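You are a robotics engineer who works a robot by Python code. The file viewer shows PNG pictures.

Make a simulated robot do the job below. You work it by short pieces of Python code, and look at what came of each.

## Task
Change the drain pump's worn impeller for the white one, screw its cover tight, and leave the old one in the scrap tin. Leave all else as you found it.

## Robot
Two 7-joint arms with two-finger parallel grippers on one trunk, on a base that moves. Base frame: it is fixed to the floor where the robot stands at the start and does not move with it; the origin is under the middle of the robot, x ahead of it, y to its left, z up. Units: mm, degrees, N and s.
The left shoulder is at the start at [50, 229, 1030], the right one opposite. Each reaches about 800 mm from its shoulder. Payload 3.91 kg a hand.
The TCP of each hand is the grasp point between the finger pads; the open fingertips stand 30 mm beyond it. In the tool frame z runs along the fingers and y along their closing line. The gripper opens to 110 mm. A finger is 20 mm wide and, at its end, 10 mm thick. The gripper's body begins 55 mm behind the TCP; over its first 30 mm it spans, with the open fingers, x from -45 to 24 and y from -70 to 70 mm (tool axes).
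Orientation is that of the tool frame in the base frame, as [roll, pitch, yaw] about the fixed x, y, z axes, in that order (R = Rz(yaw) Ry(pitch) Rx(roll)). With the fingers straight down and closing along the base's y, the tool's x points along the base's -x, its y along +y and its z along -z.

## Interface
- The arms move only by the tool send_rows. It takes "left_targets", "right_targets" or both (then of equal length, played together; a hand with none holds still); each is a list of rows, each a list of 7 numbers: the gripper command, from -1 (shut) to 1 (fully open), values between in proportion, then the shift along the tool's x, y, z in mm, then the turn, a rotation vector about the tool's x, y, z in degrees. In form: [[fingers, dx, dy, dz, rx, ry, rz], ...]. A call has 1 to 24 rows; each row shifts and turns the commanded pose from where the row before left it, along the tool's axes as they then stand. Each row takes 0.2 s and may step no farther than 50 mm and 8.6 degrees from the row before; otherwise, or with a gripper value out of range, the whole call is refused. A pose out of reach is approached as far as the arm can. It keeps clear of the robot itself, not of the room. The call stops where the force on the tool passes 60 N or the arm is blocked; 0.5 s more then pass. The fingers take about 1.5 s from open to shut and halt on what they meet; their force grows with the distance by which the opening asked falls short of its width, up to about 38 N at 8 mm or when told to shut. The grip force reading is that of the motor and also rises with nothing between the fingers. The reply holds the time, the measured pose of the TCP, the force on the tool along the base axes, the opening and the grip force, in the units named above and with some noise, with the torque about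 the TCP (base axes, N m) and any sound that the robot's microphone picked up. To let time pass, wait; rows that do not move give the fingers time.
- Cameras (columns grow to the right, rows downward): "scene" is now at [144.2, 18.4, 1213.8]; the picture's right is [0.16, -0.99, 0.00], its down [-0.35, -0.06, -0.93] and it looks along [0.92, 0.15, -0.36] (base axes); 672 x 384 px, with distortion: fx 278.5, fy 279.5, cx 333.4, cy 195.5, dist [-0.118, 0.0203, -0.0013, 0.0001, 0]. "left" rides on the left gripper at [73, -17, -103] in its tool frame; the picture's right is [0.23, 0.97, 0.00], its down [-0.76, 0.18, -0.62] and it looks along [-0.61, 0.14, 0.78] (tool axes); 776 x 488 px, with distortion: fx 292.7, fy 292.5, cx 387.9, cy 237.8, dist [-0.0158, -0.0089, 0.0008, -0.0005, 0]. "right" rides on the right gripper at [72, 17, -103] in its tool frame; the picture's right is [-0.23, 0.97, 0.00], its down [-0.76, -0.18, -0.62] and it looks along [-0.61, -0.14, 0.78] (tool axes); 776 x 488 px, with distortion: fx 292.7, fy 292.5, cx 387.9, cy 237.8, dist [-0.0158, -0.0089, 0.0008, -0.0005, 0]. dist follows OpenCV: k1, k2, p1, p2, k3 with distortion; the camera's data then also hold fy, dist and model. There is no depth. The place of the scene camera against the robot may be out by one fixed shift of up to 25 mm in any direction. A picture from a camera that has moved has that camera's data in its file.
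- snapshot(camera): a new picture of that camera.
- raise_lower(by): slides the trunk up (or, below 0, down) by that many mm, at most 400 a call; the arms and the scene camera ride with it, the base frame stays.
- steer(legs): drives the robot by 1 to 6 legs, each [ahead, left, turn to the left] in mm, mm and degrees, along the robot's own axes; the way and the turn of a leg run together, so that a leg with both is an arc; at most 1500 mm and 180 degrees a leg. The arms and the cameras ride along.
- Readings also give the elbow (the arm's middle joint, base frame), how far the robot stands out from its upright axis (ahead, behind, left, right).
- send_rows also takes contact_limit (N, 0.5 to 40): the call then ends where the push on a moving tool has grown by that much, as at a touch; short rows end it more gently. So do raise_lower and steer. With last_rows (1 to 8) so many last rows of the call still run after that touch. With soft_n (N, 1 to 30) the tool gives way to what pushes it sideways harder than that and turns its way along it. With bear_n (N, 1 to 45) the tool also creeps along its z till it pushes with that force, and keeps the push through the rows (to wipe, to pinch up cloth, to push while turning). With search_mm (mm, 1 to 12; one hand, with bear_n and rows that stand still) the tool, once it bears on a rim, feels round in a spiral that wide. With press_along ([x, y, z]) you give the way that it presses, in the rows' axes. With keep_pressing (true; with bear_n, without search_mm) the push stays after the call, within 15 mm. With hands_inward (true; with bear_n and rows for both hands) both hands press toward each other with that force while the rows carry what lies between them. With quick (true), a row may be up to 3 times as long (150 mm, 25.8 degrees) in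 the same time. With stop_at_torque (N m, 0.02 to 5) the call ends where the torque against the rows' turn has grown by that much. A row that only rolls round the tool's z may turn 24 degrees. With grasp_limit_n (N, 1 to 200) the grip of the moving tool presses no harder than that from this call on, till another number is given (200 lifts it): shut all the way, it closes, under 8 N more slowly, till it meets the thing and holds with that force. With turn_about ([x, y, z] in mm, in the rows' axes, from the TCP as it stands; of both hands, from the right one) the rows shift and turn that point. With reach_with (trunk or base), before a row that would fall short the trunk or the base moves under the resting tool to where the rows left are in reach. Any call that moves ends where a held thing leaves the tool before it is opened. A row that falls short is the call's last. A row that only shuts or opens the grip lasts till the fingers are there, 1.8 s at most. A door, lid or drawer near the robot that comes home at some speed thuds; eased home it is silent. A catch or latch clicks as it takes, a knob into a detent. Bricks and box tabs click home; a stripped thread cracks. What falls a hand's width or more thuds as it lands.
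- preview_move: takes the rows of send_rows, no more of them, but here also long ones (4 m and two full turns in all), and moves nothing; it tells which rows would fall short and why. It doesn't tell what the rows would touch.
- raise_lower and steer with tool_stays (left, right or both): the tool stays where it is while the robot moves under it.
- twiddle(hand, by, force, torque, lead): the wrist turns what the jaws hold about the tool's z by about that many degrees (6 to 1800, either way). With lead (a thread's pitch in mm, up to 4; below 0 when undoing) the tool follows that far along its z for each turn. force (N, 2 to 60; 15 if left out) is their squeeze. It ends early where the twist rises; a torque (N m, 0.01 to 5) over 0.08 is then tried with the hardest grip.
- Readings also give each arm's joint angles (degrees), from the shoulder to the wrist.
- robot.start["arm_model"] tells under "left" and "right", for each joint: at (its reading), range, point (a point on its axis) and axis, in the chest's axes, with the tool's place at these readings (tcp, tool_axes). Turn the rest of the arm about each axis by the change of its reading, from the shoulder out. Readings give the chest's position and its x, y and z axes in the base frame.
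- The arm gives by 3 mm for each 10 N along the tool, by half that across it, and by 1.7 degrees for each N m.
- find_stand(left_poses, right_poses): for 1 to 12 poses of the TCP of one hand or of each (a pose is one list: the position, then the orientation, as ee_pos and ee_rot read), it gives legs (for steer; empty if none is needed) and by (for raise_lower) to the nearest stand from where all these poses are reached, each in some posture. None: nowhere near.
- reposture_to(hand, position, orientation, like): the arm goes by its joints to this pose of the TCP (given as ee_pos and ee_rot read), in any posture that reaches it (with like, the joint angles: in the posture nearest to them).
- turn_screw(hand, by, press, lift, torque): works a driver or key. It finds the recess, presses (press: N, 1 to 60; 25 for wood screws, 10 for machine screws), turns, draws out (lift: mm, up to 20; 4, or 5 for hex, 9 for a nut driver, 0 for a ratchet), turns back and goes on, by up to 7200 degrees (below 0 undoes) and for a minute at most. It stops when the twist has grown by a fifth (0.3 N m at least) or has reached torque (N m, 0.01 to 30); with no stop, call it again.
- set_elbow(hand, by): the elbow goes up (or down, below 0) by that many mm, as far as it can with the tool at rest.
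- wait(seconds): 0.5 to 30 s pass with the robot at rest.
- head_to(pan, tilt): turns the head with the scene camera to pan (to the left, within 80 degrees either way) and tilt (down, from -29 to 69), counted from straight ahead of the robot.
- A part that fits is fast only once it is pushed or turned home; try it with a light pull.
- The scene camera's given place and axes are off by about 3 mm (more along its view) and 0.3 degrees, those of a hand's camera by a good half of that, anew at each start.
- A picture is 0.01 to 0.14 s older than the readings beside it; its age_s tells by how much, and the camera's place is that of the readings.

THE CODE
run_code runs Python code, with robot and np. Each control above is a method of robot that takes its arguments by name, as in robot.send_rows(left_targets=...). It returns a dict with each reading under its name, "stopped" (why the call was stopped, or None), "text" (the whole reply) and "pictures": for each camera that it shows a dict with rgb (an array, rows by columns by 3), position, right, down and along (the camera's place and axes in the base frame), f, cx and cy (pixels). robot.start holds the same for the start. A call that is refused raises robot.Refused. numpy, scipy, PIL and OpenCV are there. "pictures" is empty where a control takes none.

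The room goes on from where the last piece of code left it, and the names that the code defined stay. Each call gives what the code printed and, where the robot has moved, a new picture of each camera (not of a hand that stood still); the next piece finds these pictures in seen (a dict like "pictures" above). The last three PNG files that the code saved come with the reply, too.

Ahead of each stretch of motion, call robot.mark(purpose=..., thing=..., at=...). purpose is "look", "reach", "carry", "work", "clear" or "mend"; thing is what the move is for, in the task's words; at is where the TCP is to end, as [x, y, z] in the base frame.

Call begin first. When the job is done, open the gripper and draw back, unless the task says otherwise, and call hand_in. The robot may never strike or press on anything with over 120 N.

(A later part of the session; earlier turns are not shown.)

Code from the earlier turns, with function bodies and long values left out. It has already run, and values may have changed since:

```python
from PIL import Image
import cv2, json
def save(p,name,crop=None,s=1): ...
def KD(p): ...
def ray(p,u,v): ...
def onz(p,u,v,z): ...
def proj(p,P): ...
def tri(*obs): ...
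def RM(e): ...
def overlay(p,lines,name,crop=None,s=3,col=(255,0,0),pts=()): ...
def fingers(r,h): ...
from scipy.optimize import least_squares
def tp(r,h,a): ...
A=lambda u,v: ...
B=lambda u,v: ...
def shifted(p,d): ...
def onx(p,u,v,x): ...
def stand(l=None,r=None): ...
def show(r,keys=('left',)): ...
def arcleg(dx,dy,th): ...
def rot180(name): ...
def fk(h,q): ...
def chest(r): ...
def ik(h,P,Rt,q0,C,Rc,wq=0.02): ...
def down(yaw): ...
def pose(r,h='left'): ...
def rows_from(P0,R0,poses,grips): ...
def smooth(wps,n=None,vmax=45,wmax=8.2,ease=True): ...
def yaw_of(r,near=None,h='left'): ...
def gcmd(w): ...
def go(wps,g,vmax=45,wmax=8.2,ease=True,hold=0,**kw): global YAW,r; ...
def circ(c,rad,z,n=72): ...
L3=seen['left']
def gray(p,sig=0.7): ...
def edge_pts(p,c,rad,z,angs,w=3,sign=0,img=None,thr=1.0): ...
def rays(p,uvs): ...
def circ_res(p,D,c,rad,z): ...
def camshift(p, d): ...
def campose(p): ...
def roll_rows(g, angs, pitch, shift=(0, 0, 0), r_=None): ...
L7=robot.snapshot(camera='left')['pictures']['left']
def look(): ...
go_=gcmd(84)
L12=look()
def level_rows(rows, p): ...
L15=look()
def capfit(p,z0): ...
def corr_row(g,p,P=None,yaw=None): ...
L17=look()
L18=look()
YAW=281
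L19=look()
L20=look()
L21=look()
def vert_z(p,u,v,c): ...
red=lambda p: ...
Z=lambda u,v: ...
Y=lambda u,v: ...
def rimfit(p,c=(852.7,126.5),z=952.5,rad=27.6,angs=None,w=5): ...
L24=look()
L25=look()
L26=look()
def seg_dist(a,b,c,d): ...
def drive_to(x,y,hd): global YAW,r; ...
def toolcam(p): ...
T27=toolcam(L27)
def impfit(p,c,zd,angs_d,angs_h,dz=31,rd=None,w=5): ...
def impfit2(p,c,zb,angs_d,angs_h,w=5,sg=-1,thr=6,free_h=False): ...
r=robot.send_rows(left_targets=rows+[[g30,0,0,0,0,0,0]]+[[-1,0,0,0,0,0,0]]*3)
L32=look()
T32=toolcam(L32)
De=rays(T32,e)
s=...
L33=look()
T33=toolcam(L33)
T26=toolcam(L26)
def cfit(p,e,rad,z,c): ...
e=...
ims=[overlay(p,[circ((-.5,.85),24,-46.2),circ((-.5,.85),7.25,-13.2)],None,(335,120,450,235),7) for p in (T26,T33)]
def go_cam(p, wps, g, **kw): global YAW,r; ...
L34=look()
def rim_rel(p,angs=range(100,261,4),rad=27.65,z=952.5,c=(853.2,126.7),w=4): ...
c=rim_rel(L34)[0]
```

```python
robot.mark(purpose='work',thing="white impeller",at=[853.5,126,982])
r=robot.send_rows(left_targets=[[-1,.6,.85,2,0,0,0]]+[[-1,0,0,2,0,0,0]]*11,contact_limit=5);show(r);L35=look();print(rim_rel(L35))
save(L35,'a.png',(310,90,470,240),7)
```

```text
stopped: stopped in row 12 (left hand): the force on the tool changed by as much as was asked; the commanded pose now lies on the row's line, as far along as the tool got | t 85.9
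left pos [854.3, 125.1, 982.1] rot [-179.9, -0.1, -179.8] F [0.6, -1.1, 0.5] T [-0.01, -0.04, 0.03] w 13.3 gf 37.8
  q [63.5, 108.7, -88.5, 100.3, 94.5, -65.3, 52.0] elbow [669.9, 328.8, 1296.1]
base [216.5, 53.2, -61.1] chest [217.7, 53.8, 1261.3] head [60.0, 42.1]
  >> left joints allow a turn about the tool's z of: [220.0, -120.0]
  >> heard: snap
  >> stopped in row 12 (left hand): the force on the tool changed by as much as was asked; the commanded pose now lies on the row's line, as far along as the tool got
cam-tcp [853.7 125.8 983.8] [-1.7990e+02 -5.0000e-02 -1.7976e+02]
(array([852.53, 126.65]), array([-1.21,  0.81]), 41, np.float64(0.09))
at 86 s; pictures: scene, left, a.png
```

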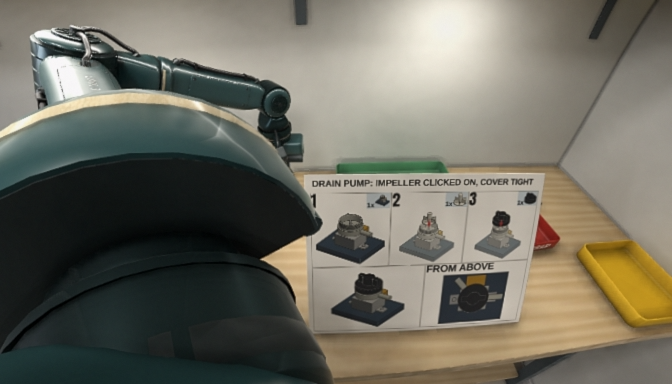

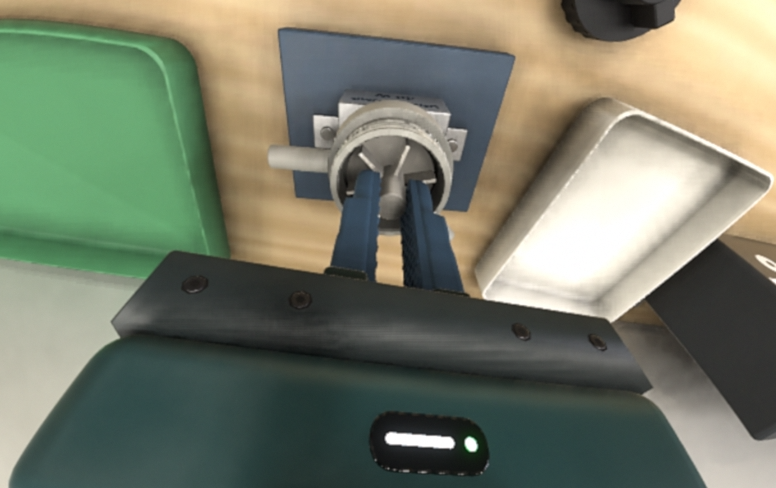

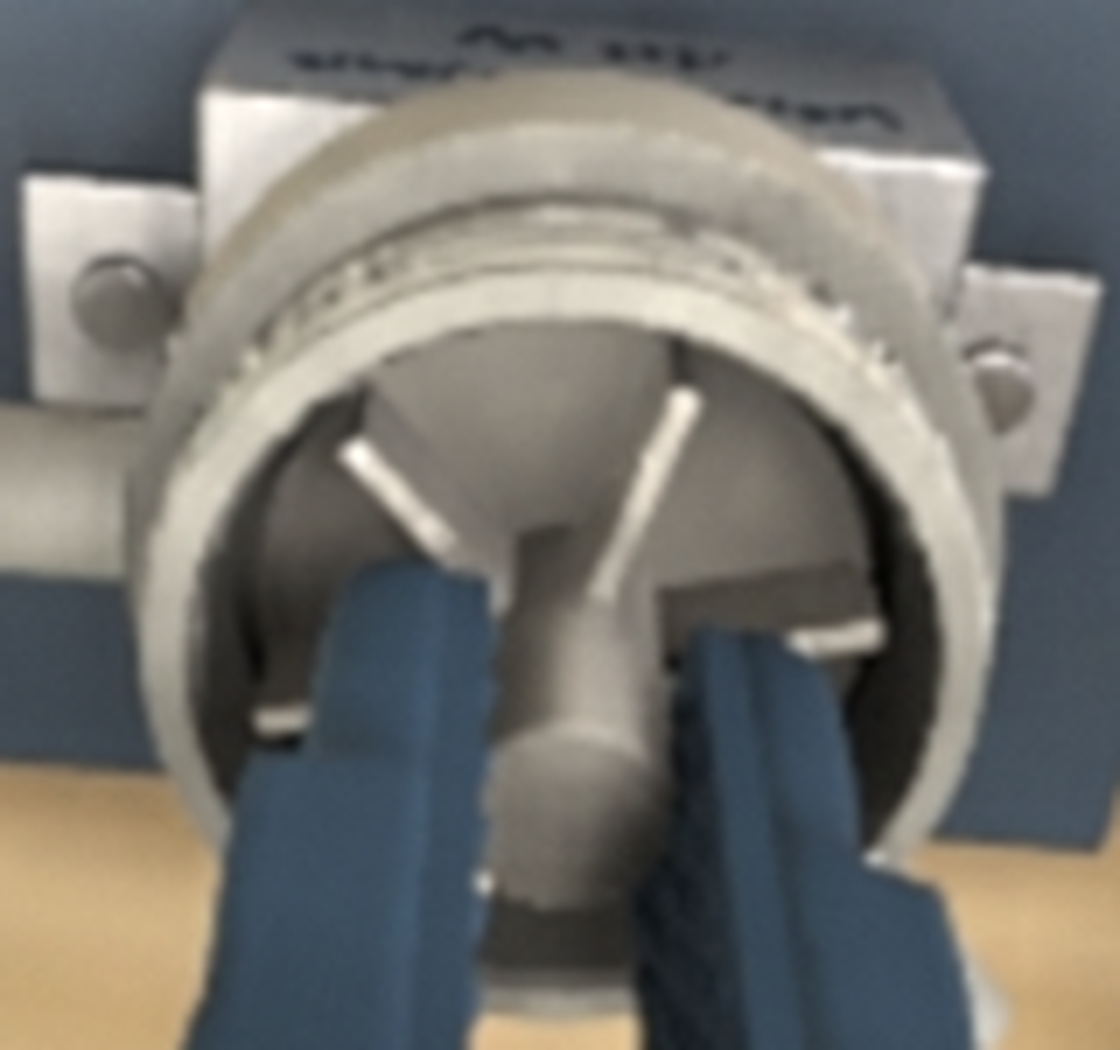

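```python
r=robot.send_rows(left_targets=[[-1,0,0,1,0,0,0]]*6,contact_limit=12);show(r);p=look()
r=robot.send_rows(left_targets=[[-1,0,0,-.7,0,0,0]]*6,contact_limit=max(0.5,r['left_wrist_force'][2])+3);show(r);L36=look();print(rim_rel(L36))
```

```text
stopped: stopped in row 6 (left hand): the force on the tool changed by as much as was asked; the commanded pose now lies on the row's line, as far along as the tool got | t 87.8
left pos [854.3, 125.1, 982.1] rot [180.0, -0.1, -179.8] F [-0.5, -0.3, 3.1] T [0.02, -0.01, 0.03] w 13.3 gf 37.8
  q [63.3, 108.7, -88.4, 100.3, 94.6, -65.2, 52.0] elbow [669.9, 328.8, 1296.1]
base [216.5, 53.2, -61.1] chest [217.5, 53.8, 1261.2] head [60.0, 42.1]
  >> left joints allow a turn about the tool's z of: [220.0, -120.0]
  >> stopped in row 6 (left hand): the force on the tool changed by as much as was asked; the commanded pose now lies on the row's line, as far along as the tool got
cam-tcp [853.6 125.8 983.8] [-1.7993e+02 -5.0000e-02 -1.7974e+02]
stopped: stopped in row 6 (left hand): the force on the tool changed by as much as was asked; the commanded pose now lies on the row's line, as far along as the tool got | t 89.5
left pos [854.3, 125.1, 982.1] rot [-180.0, -0.2, 179.9] F [-0.6, -0.9, -1.0] T [-0.03, -0.02, 0.09] w 13.3 gf 38.4
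  q [63.2, 108.7, -88.3, 100.3, 94.6, -65.2, 51.6] elbow [669.9, 328.8, 1296.1]
base [216.5, 53.2, -61.1] chest [217.9, 53.9, 1261.4] head [60.0, 42.1]
  >> left joints allow a turn about the tool's z of: [220.0, -120.0]
  >> stopped in row 6 (left hand): the force on the tool changed by as much as was asked; the commanded pose now lies on the row's line, as far along as the tool got
cam-tcp [854.6 125.6 983.3] [-1.7998e+02 -9.0000e-02  1.7987e+02]
(array([853.22, 126.38]), array([-1.35,  0.77]), 41, np.float64(0.1))
at 89 s; pictures: scene
```

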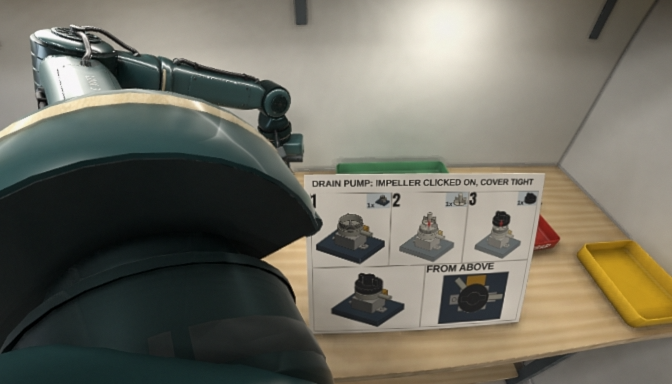

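```python
robot.mark(purpose='clear',thing="white impeller",at=[853,126,1020])
g32=gcmd(32)
r=robot.send_rows(left_targets=[[g32,0,0,0,0,0,0],[g32,0,0,-12,0,0,0],[gcmd(45),0,0,-24,0,0,0]]);show(r);L37=look()
save(L37,'a.png',(320,80,460,220),7)
robot.mark(purpose='reach',thing="drain pump's cover",at=[726,240,884])
go([[800,180,1025,220],[735,235,985,262],[726,240,940,276]],(gcmd(45),gcmd(96)));L38=look()
```

```text
stopped: None | t 90.8
left pos [853.3, 125.6, 1020.9] rot [-179.9, -0.1, 179.9] F [-0.1, -0.1, -0.4] T [0.0, -0.02, -0.04] w 45.3 gf 0.0
  q [64.0, 111.1, -82.8, 101.8, 95.8, -71.4, 51.3] elbow [660.6, 338.7, 1302.1]
base [216.5, 53.2, -61.1] chest [217.9, 53.9, 1261.3] head [60.0, 42.1]
  >> left joints allow a turn about the tool's z of: [220.0, -120.0]
cam-tcp [ 854.6  125.2 1021.2] [-1.7992e+02 -4.0000e-02  1.7984e+02]
stopped: None | t 93.8
left pos [725.0, 241.9, 937.4] rot [179.9, -0.1, -83.9] F [0.4, 0.9, -0.3] T [0.01, 0.0, 0.04] w 95.9 gf 0.0
  q [64.0, 131.2, -112.1, 120.7, 83.6, -45.4, 145.7] elbow [569.1, 390.4, 1340.4]
base [216.5, 53.2, -61.1] chest [216.7, 53.6, 1262.2] head [60.0, 42.1]
  >> left joints allow a turn about the tool's z of: [320.0, -30.0]
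cam-tcp [723.9 242.5 938.1] [-1.7994e+02 -1.1000e-01 -8.3920e+01]
at 94 s; pictures: scene, left, a.png
```

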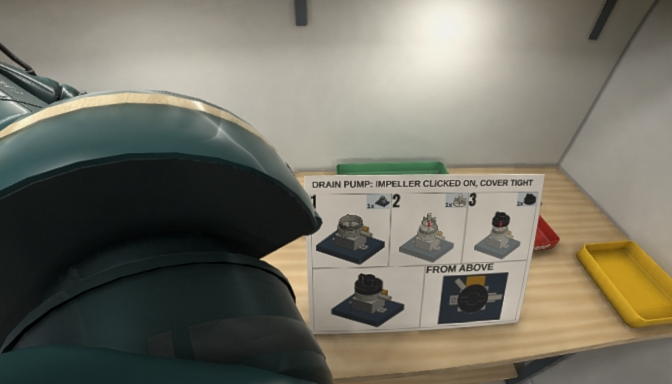

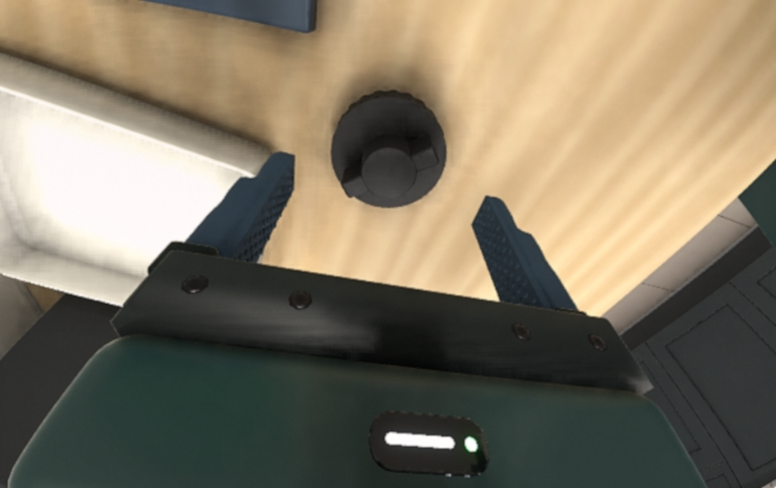

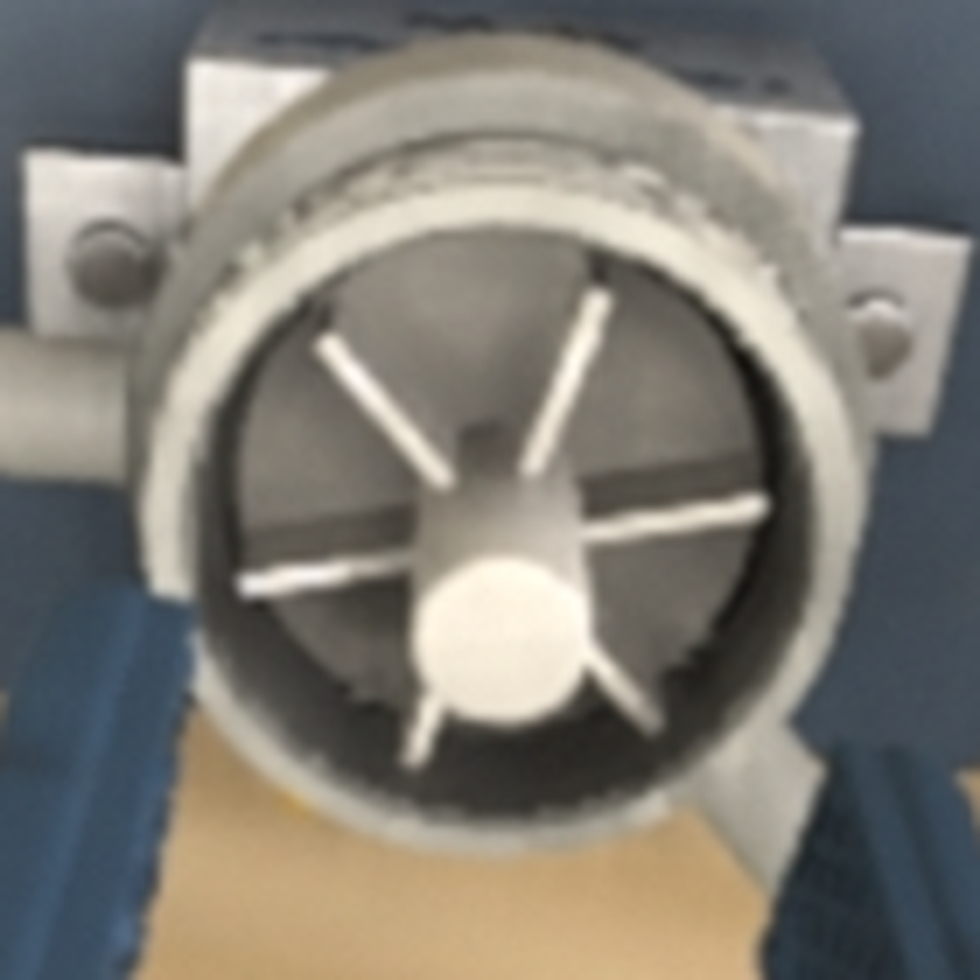

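```python
cr=rimfit(L37)[0];h=edge_pts(L37,cr[:2],7.25,969.4,range(0,360,12),w=3,sign=-1,thr=4);Dh=rays(L37,h)
s=least_squares(lambda x:circ_res(L37,Dh,cr[:2],x[0],x[1]),[7.25,969],loss='cauchy',f_scale=.2);print('rim',cr,'hub r,z',s.x.round(2))
def coverfit(T,c,z,w=4,free=True):
    # in the tool-centred frame; z = top of the cover's rim
    e=edge_pts(T,c,35.3,z,list(range(-80,-14,4))+list(range(15,81,4)),w=w,sign=1,thr=6)
    b=edge_pts(T,c,14.5,z+19.2,range(120,241,8),w=w,sign=-1,thr=.6)
    De,Db=rays(T,e),rays(T,b)
    f=lambda x:np.r_[circ_res(T,De,x[:2],35.3,x[2]),circ_res(T,Db,x[:2],14.5,x[2]+19.2),0 if free else 10*(x[2]-z)]
    s=least_squares(f,[*c,z],loss='cauchy',f_scale=.25);return s.x.round(2),len(e),len(b)
for p,z in((L17,-12.6),(L19,-12.6),(L20,-12.6),(L21,-78.7)):
    print(coverfit(toolcam(p),(-.5,.9),z),coverfit(toolcam(p),(-.5,.9),z,free=False))
T38=toolcam(L38);z=870.9-938.1
c0=onz(T38,388.5,172,z+19.2)[:2];print(c0)
x=coverfit(T38,c0,z,free=False)[0];print(coverfit(T38,c0,z),x)
overlay(T38,[circ(x[:2],35.3,x[2]),circ(x[:2],14.5,x[2]+19.2),circ(x[:2],35.3,x[2]-19.5)],'a.png',(320,80,460,220),7)
```

```text
rim [853.3  126.66  27.79] hub r,z [  7.31 969.99]
(array([  0.49,   0.77, -12.64]), 29, 15) (array([  0.45,   0.77, -12.6 ]), 29, 15)
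(array([  0.39,   0.83, -12.53]), 32, 15) (array([  0.47,   0.84, -12.6 ]), 32, 15)
(array([  0.2 ,   0.79, -12.34]), 32, 15) (array([  0.47,   0.82, -12.6 ]), 32, 15)
(array([  0.52,   1.08, -77.71]), 33, 16) (array([  1.18,   1.17, -78.7 ]), 33, 16)
[-2.01048705 -0.17425016]
(array([ -1.69,  -0.24, -67.23]), 34, 16) [ -1.71  -0.25 -67.2 ]
at 94 s; pictures: a.png
```

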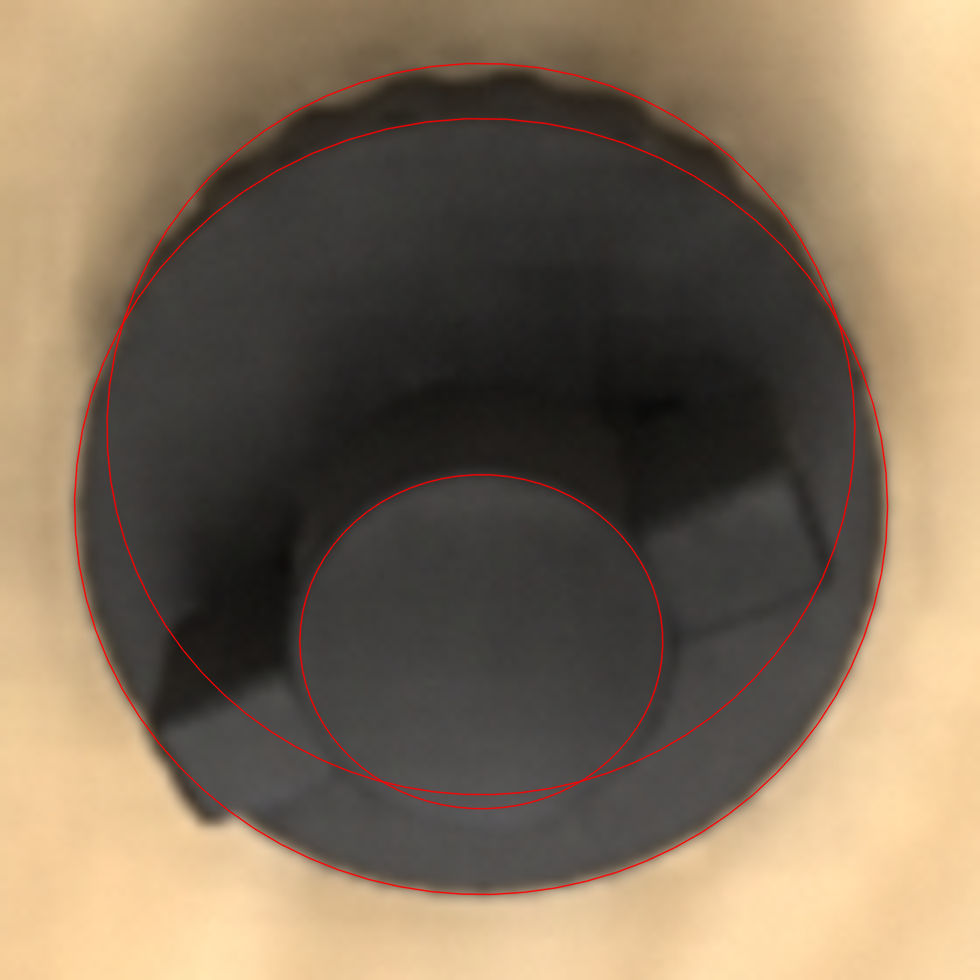

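```python
g86=gcmd(88)
r=robot.send_rows(left_targets=[[g86,1.9,-1.1,14,0,0,0],[g86,0,0,22,0,0,0],[g86,0,0,12,0,0,0],[g86,0,0,5.3,0,0,0],[g86,0,0,0,0,0,0]]+[[-1,0,0,0,0,0,0]]*3);show(r);L39=look()
print(coverfit(toolcam(L39),(.2,.85),-13))
robot.mark(purpose='carry',thing="drain pump's cover",at=[853,126,980])
go([[728,238,945,276],[770,200,1020,278],[835,141,1030,280],[853,126,1014,280]],-1,vmax=40);L40=look()
print(coverfit(toolcam(L40),(.2,.85),-13))
```

```text
stopped: None | t 96.0
left pos [726.4, 238.5, 882.9] rot [179.9, -0.1, -84.0] F [-0.2, 0.3, -0.4] T [0.07, 0.0, 0.01] w 70.9 gf 37.6
  q [66.7, 123.1, -121.7, 115.1, 78.0, -38.2, 151.1] elbow [606.4, 377.9, 1310.6]
base [216.5, 53.2, -61.1] chest [215.6, 53.1, 1260.5] head [60.0, 42.1]
  >> left joints allow a turn about the tool's z of: [330.0, -20.0]
cam-tcp [726.8 240.5 885.5] [-1.800e+02 -8.000e-02 -8.392e+01]
(array([  1.4 ,   0.84, -14.91]), 28, 16)
stopped: None | t 98.1
left pos [854.3, 124.8, 1017.8] rot [-179.9, 0.4, -80.1] F [0.0, -0.1, -1.1] T [-0.03, -0.02, 0.0] w 70.9 gf 38.3
  q [61.7, 110.7, -82.2, 101.7, 95.8, -70.0, 151.7] elbow [663.6, 334.2, 1308.0]
base [216.5, 53.2, -61.1] chest [217.1, 53.2, 1262.2] head [60.0, 42.1]
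  >> left joints allow a turn about the tool's z of: [320.0, -20.0]
cam-tcp [ 853.8  125.6 1017.1] [180.     0.44 -80.07]
(array([  1.34,   0.84, -14.81]), 28, 16)
at 98 s; pictures: scene, left
```

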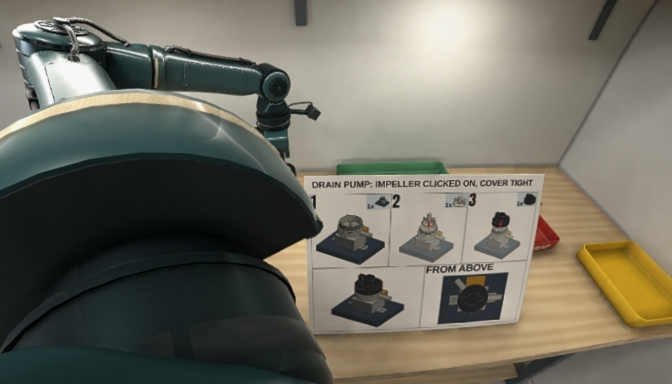

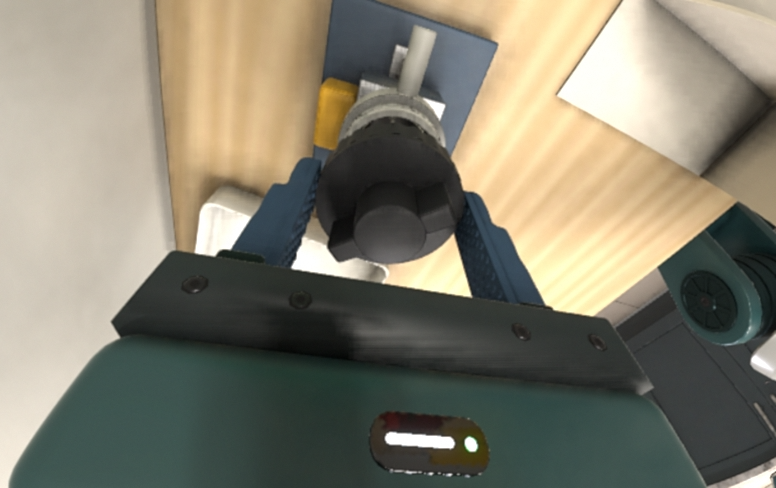

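```python
o=rim_rel(L40,angs=[280+a for a in range(-50,51,3)],c=(852.5,125.8));print(o)
c=o[0]
overlay(L40,[circ(c,27.65,952.5)],'a.png',(325,80,460,180),10)
P,Rt=campose(L40);cov=P+Rt@np.array([-1.36,.84,14.85+19]);print('cover bottom centre',cov.round(2))
```

```text
(array([851.86, 125.26]), array([-1.96, -0.3 ]), 31, np.float64(0.08))
cover bottom centre [852.71 127.01 983.23]
at 98 s; pictures: a.png
```

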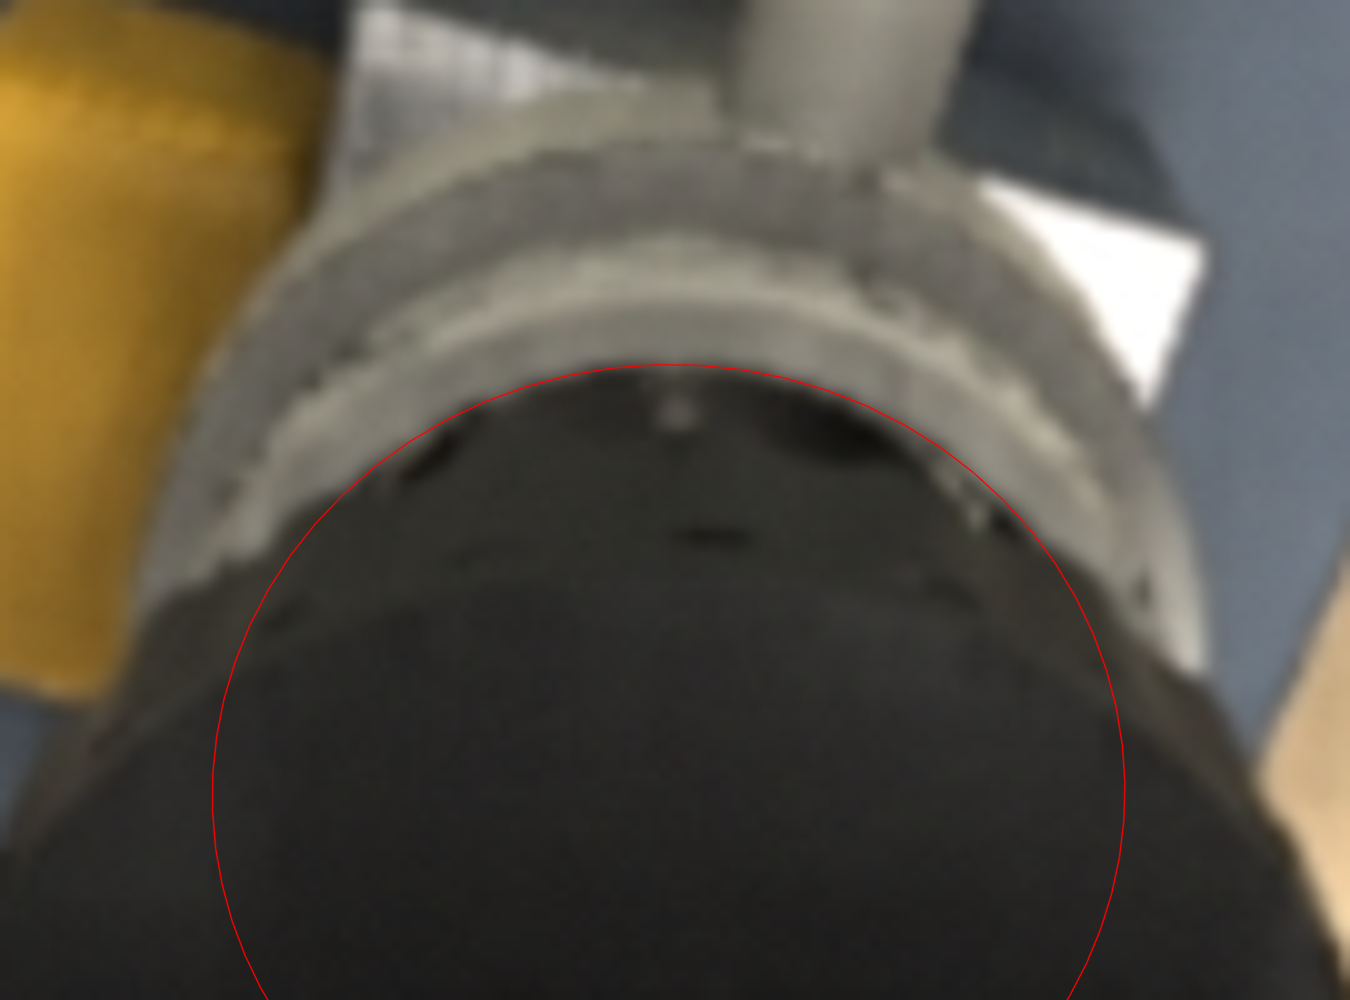

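```python
YAW=280
go_cam(L40,[[853.1,124.3,1002,280],[853.1,124.3,991,280]],-1,vmax=9);L41=look()
def platefit(p,corners):
    out=[]
    g=np.asarray(p['rgb'],np.float32).mean(2)
    for P in corners:
        uv=proj(p,P)[0]
        if not(8<uv[0]<768 and 8<uv[1]<480): out.append(None);continue
        c=cv2.cornerSubPix(g,np.array([[uv]],np.float32),(5,5),(-1,-1),(3,40,.01))[0,0]
        out.append(onz(p,*c,871)[:2].round(1))
    return out
for p in (L7,L12,L15,L18,L40,L41):
    print(platefit(p,[[802.5,43.5,871]]),campose(p)[0].round(1),(platefit(p,[[802.5,43.5,871]])[0]-campose(p)[0][:2]).round(1))
```

```text
stopped: None | t 99.1
left pos [852.7, 124.4, 990.5] rot [180.0, -0.1, -80.0] F [0.2, 0.4, -0.5] T [0.01, -0.04, 0.03] w 70.9 gf 37.6
  q [60.4, 109.2, -85.5, 101.0, 95.3, -65.1, 152.0] elbow [668.6, 329.4, 1303.8]
base [216.5, 53.2, -61.1] chest [217.0, 53.3, 1262.2] head [60.0, 42.1]
  >> left joints allow a turn about the tool's z of: [320.0, -20.0]
cam-tcp [853.2 124.6 991.8] [179.92   0.   -80.12]
[array([803. ,  45.4])] [852.6 127.8 974.6] [-49.6 -82.4]
[array([802.6,  43.9])] [852.6 124.5 975.3] [-50.  -80.6]
[array([803.7,  45.2])] [853.7 126.1 976.4] [-50.  -80.9]
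[array([804.1,  46.2])] [855.  129.1 981.7] [-50.9 -82.9]
[array([802.7,  44.8])] [ 853.8  125.6 1017.1] [-51.1 -80.8]
[array([803.3,  44.7])] [853.2 124.6 991.8] [-49.9 -79.9]
at 99 s; pictures: scene, left
```

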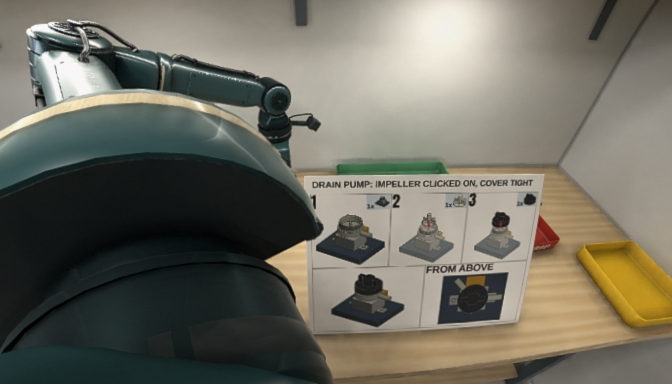

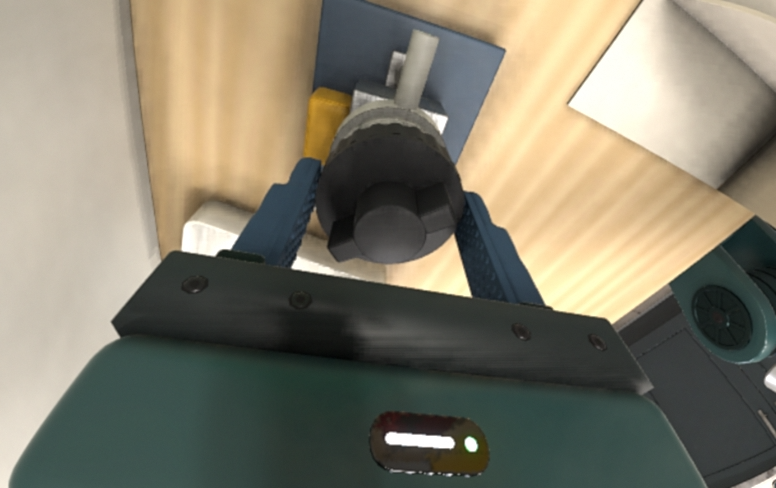

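```python
r=robot.send_rows(left_targets=[[-1,0,0,2,0,0,0]]*9,contact_limit=4);show(r);L42=look()
print(coverfit(toolcam(L42),(1.4,.85),-14.9))
```

```text
stopped: stopped in row 7 (left hand): the force on the tool changed by as much as was asked; the commanded pose now lies on the row's line, as far along as the tool got | t 101.0
left pos [852.9, 123.0, 982.2] rot [180.0, -0.1, -80.0] F [0.1, -0.2, -0.4] T [-0.01, -0.01, -0.01] w 70.9 gf 37.5
  q [59.8, 108.4, -86.5, 100.3, 95.2, -63.5, 152.0] elbow [674.9, 325.2, 1305.7]
base [216.5, 53.2, -61.1] chest [216.9, 53.2, 1262.2] head [60.0, 42.1]
  >> left joints allow a turn about the tool's z of: [320.0, -20.0]
  >> stopped in row 7 (left hand): the force on the tool changed by as much as was asked; the commanded pose now lies on the row's line, as far along as the tool got
cam-tcp [853.  124.6 983. ] [-1.7997e+02 -4.0000e-02 -8.0080e+01]
(array([  1.33,   0.9 , -15.  ]), 28, 16)
at 101 s; pictures: scene, left
```

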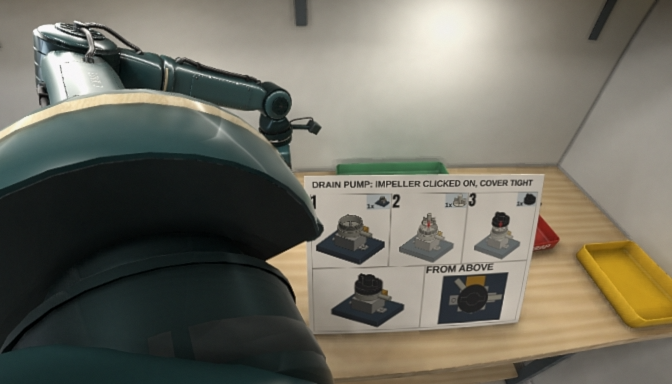

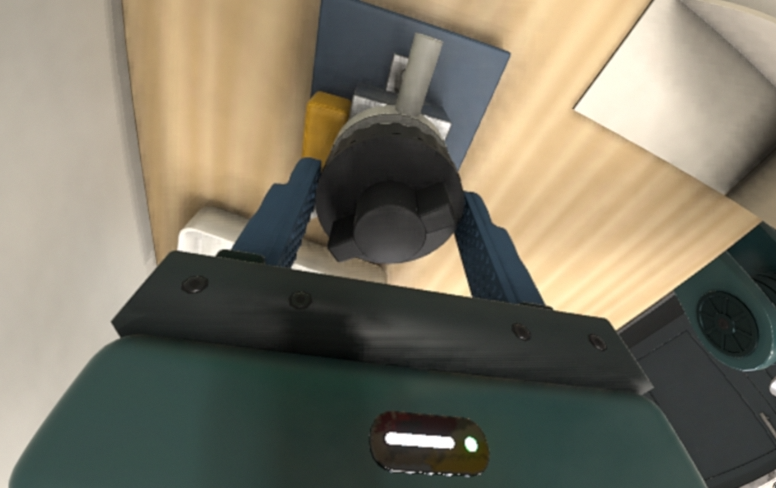

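```python
robot.mark(purpose='work',thing="drain pump's cover",at=[853,126,972])
r=robot.send_rows(left_targets=roll_rows(-1,(-8,-16,-20,-22,-22,-22,-22,-12),3,(0,0,-2.0)),turn_about=[-1.0,0,0],stop_at_torque=0.4);show(r);L43=look()
print(coverfit(toolcam(L43),(1.4,.85),-14.9))
```

```text
stopped: None | t 103.2
left pos [851.8, 126.1, 979.9] rot [179.9, 0.0, 136.0] F [-3.0, 2.3, 6.1] T [-0.06, 0.01, 0.04] w 70.9 gf 37.7
  q [61.1, 108.8, -87.7, 100.6, 94.9, -63.7, 7.9] elbow [670.5, 322.1, 1301.5]
base [216.5, 53.2, -61.1] chest [216.2, 53.3, 1261.6] head [60.0, 42.1]
  >> left joints allow a turn about the tool's z of: [180.0, -160.0]
cam-tcp [853.5 126.8 981.1] [-1.8000e+02  1.4000e-01  1.3605e+02]
(array([  0.96,   0.8 , -14.83]), 28, 15)
at 103 s; pictures: scene, left
```

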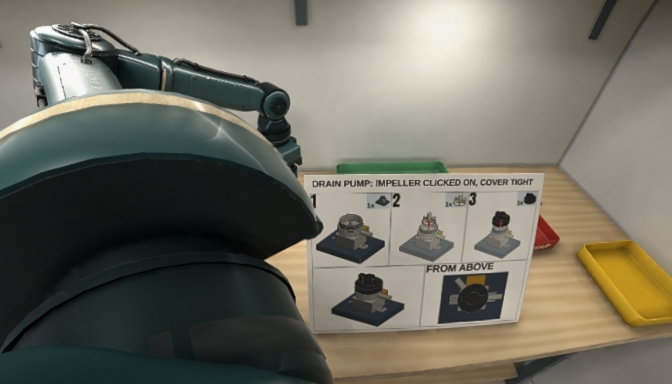

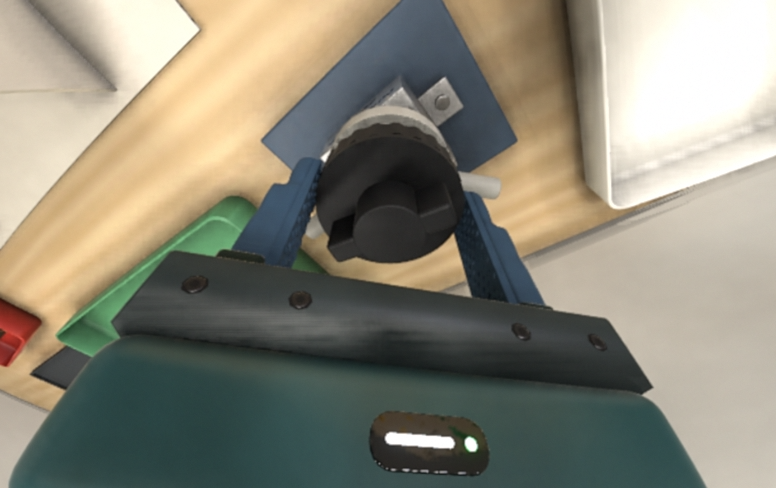

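```python
r=robot.send_rows(left_targets=roll_rows(-1,(-14,-23,-23,-23,-23,-23,-16,-10),3,(-.3,.3,0)),turn_about=[-.7,0,0],stop_at_torque=0.4);show(r);L44=look()
x=coverfit(toolcam(L44),(1.0,.85),-14.9)[0];print('rim top',campose(L44)[0][2]+x[2])
```

```text
stopped: None | t 105.1
left pos [855.2, 124.3, 978.3] rot [-179.9, -0.6, -19.0] F [3.8, -0.3, 7.1] T [0.04, 0.07, 0.01] w 70.9 gf 37.7
  q [65.0, 108.1, -90.9, 100.0, 93.3, -64.0, -146.8] elbow [671.2, 325.7, 1298.3]
base [216.5, 53.2, -61.1] chest [216.8, 52.6, 1264.6] head [60.0, 42.1]
  >> left joints allow a turn about the tool's z of: [20.0, -320.0]
cam-tcp [854.9 125.3 979.6] [179.99  -0.4  -18.98]
rim top 964.8349540037484
at 105 s; pictures: scene, left
```

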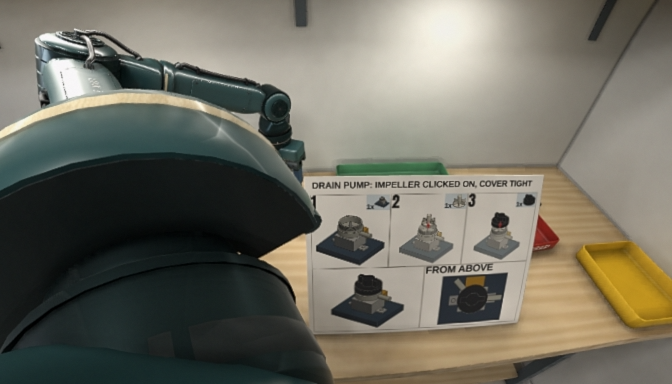

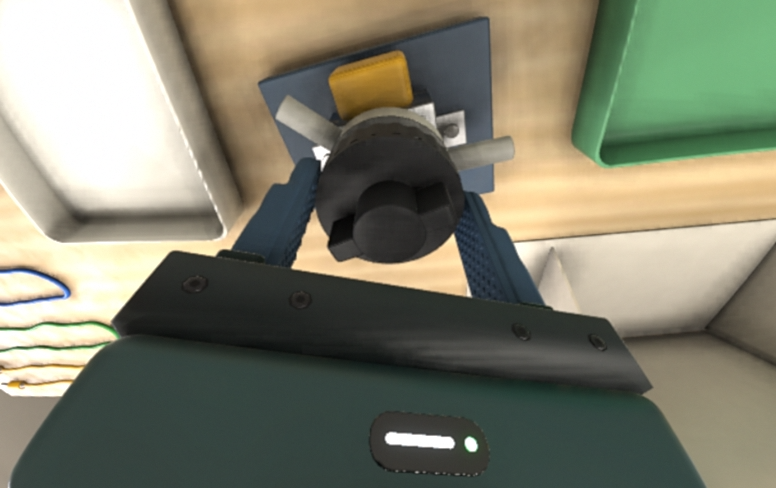

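```python
def stroke(ztop,tq=0.5,angs=None,back=None):
    global r
    back=back or [14]+[23.3]*11+[14]
    r=robot.send_rows(left_targets=[[go_,0,0,0,0,0,0]]+roll_rows(go_,back,0,(0,0,0)));show(r);p=look()
    P,Rt=campose(p);x=coverfit(toolcam(p),(.4,.85),ztop-P[2])[0];print('cover in tool',x,'rim top',round(P[2]+x[2],1))
    d=np.clip([-(x[0]-.4),x[1]-.85,-(x[2]+12.6)],-3.5,3.5)
    rows=level_rows([[go_,*map(float,d),0,0,0]],p)+[[-1,0,0,0,0,0,0]]*2
    r=robot.send_rows(left_targets=rows);show(r)
    angs=angs or [-12]+[-22]*12+[-12,-6]
    r=robot.send_rows(left_targets=roll_rows(-1,angs,3,(0,0,-.5)),stop_at_torque=tq);show(r);p=look()
    P,Rt=campose(p);x=coverfit(toolcam(p),(.4,.85),-12.6)[0];print('cover in tool',x,'rim top',round(P[2]+x[2],1))
    return p
L45=stroke(964.8,back=[14]+[23]*12+[10])
```

```text
stopped: None | t 109.1
left pos [853.5, 124.3, 975.2] rot [-180.0, -0.4, -78.8] F [-0.2, 0.2, 0.1] T [0.03, 0.0, 0.0] w 84.0 gf 0.2
  q [60.3, 107.8, -88.5, 99.8, 94.9, -61.9, 153.1] elbow [672.3, 323.9, 1305.8]
base [216.5, 53.2, -61.1] chest [217.3, 53.6, 1265.8] head [60.0, 42.1]
  >> left joints allow a turn about the tool's z of: [320.0, -20.0]
cam-tcp [852.2 126.5 977.2] [179.9   -0.2  -78.88]
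cover in tool [ -0.17   1.23 -12.93] rim top 964.2
stopped: None | t 110.3
left pos [853.2, 124.2, 975.0] rot [179.9, 0.0, -79.0] F [0.1, 1.2, 0.6] T [-0.12, 0.09, -0.02] w 70.6 gf 38.3
  q [60.2, 107.7, -88.3, 99.7, 94.7, -62.2, 153.2] elbow [672.3, 323.9, 1305.8]
base [216.5, 53.2, -61.1] chest [217.3, 53.6, 1265.8] head [60.0, 42.1]
  >> left joints allow a turn about the tool's z of: [320.0, -20.0]
stopped: None | t 113.7
left pos [853.3, 124.6, 972.4] rot [179.9, -0.2, -13.0] F [-1.3, 2.8, -0.2] T [-0.03, 0.01, 0.02] w 70.6 gf 38.6
  q [62.3, 107.8, -89.9, 99.8, 94.2, -62.5, -140.9] elbow [671.7, 326.0, 1300.0]
base [216.5, 53.2, -61.1] chest [216.6, 54.9, 1263.1] head [60.0, 42.1]
  >> left joints allow a turn about the tool's z of: [30.0, -310.0]
cam-tcp [852.8 124.7 973.5] [ 1.7978e+02 -1.6000e-01 -1.2900e+01]
cover in tool [  0.3    0.87 -13.39] rim top 960.1
at 114 s; pictures: scene, left
```

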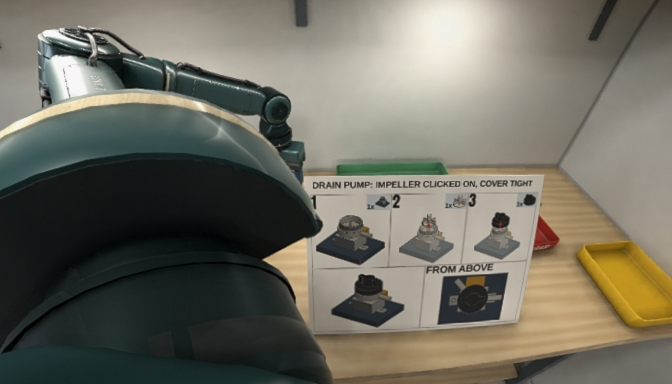

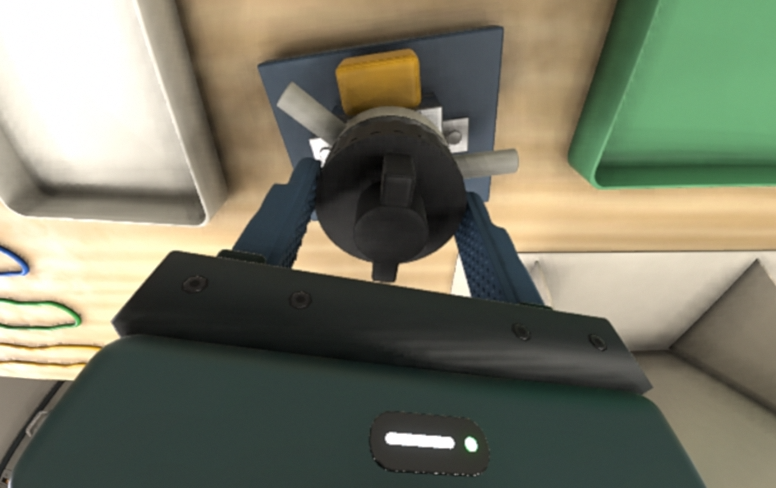

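```python
L46=stroke(960.5,back=[12]+[22.7]*12+[10])
```

```text
stopped: None | t 117.4
left pos [852.5, 125.1, 973.0] rot [-179.9, -0.1, -78.3] F [0.4, 0.7, 1.2] T [0.0, -0.01, -0.02] w 84.6 gf 0.1
  q [59.1, 108.0, -87.5, 100.1, 94.9, -61.8, 154.0] elbow [673.6, 322.7, 1305.8]
base [216.5, 53.2, -61.1] chest [217.2, 52.7, 1263.3] head [60.0, 42.1]
  >> left joints allow a turn about the tool's z of: [320.0, -10.0]
cam-tcp [852.8 127.  975.5] [-1.7984e+02 -5.0000e-02 -7.8270e+01]
cover in tool [ -0.93   0.48 -13.04] rim top 962.5
stopped: None | t 118.5
left pos [853.0, 124.5, 972.8] rot [-179.9, -0.1, -78.5] F [-0.4, -0.1, -0.2] T [0.04, 0.01, -0.03] w 71.2 gf 38.1
  q [59.0, 107.6, -87.3, 99.8, 94.9, -61.9, 153.9] elbow [672.6, 322.1, 1300.6]
base [216.5, 53.2, -61.1] chest [217.3, 52.7, 1263.4] head [60.0, 42.1]
  >> left joints allow a turn about the tool's z of: [320.0, -10.0]
stopped: None | t 121.9
left pos [854.4, 125.7, 969.4] rot [-179.9, -0.3, -12.7] F [2.6, 1.4, 0.6] T [-0.09, 0.0, 0.04] w 71.2 gf 37.7
  q [64.2, 107.3, -91.6, 99.5, 93.3, -62.8, -140.3] elbow [672.1, 325.6, 1293.2]
base [216.5, 53.2, -61.1] chest [217.9, 53.2, 1264.4] head [60.0, 42.1]
  >> left joints allow a turn about the tool's z of: [30.0, -310.0]
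cam-tcp [854.  126.6 971.5] [-1.7992e+02 -9.0000e-02 -1.2680e+01]
cover in tool [  1.02   0.84 -12.88] rim top 958.6
at 122 s; pictures: scene, left
```

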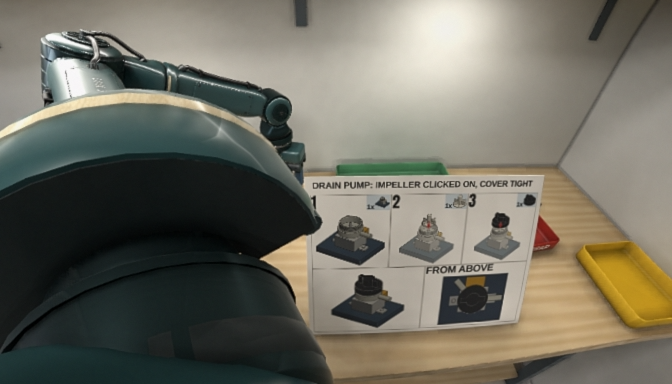

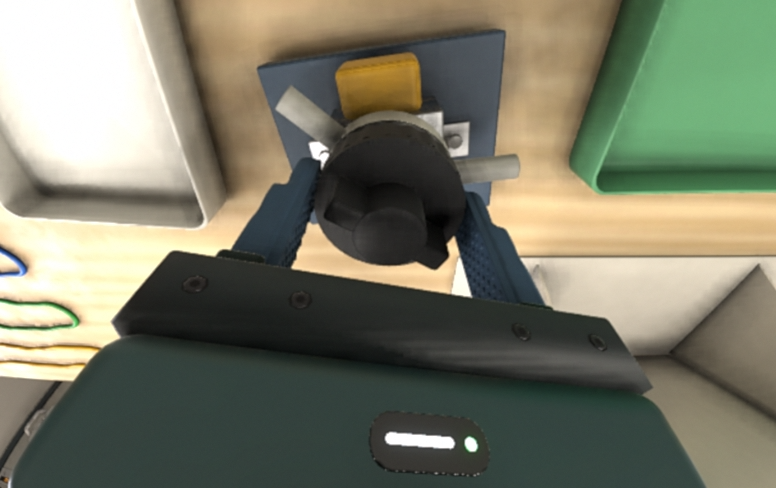

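```python
def ortho(p,z,c=(853,126),half=45,s=8,gain=2.2):
    xs=c[0]+half-np.arange(2*half*s)/s;ys=c[1]+half-np.arange(2*half*s)/s
    X,Y=np.meshgrid(xs,ys,indexing='ij');uv=proj(p,np.stack([X.ravel(),Y.ravel(),np.full(X.size,z)],1)).astype(np.float32).reshape(*X.shape,2)
    im=cv2.remap(np.asarray(p['rgb']),uv[...,0],uv[...,1],cv2.INTER_CUBIC)
    return np.clip(im.astype(float)*gain,0,255).astype(np.uint8)
Image.fromarray(np.hstack([ortho(L3,975),ortho(L46,977.5,gain=3)])).save('a.png')
```

```text
at 122 s; pictures: a.png
```

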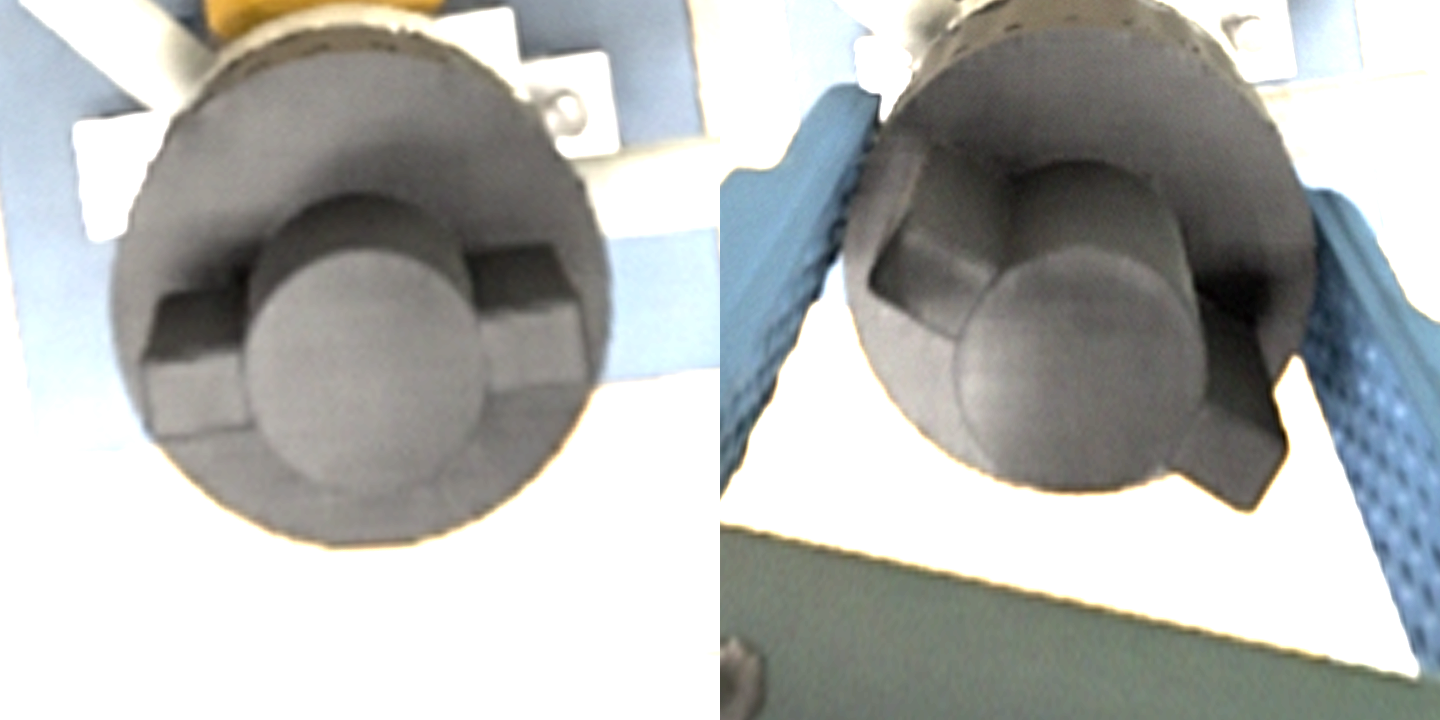

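```python
L47=stroke(958.3,tq=0.5,back=[12]+[22.7]*12+[10],angs=[-10,-16,-16,-16,-16]+[-12]*19)
```

```text
stopped: None | t 125.6
left pos [854.6, 124.6, 969.4] rot [180.0, 0.2, -77.8] F [0.2, 0.1, 0.0] T [-0.01, -0.01, -0.01] w 84.2 gf 0.0
  q [59.7, 106.9, -88.7, 99.1, 94.8, -61.5, 154.3] elbow [678.2, 319.8, 1303.5]
base [216.5, 53.2, -61.1] chest [216.2, 53.2, 1265.1] head [60.0, 42.1]
  >> left joints allow a turn about the tool's z of: [320.0, -10.0]
cam-tcp [852.7 125.9 970.7] [179.89   0.22 -77.84]
cover in tool [  1.04   1.64 -13.31] rim top 957.4
stopped: None | t 126.7
left pos [854.0, 124.4, 970.1] rot [-179.7, -0.4, -78.0] F [3.4, -0.9, 0.4] T [0.08, -0.23, -0.01] w 70.6 gf 37.7
  q [59.5, 107.4, -89.0, 99.8, 94.4, -60.4, 154.5] elbow [672.2, 318.3, 1303.9]
base [216.5, 53.2, -61.1] chest [216.3, 53.2, 1265.1] head [60.0, 42.1]
  >> left joints allow a turn about the tool's z of: [320.0, -10.0]
stopped: stopped in row 17 (left hand): the torque grew by the amount asked; the commanded pose is now the measured one | t 130.5
left pos [852.4, 124.1, 968.2] rot [-180.0, 0.4, 86.1] F [0.7, -3.3, 0.3] T [-0.03, -0.03, -0.3] w 70.9 gf 38.3
  q [59.1, 107.4, -88.0, 99.6, 95.2, -61.2, -41.8] elbow [679.3, 320.8, 1299.8]
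base [216.5, 53.1, -61.1] chest [217.2, 52.2, 1261.7] head [60.0, 42.1]
  >> left joints allow a turn about the tool's z of: [130.0, -210.0]
  >> stopped in row 17 (left hand): the torque grew by the amount asked; the commanded pose is now the measured one
cam-tcp [853.5 123.1 969. ] [-179.92    0.44   86.13]
cover in tool [ -4.27  -0.1  -10.97] rim top 958.1
at 130 s; pictures: scene, left
```

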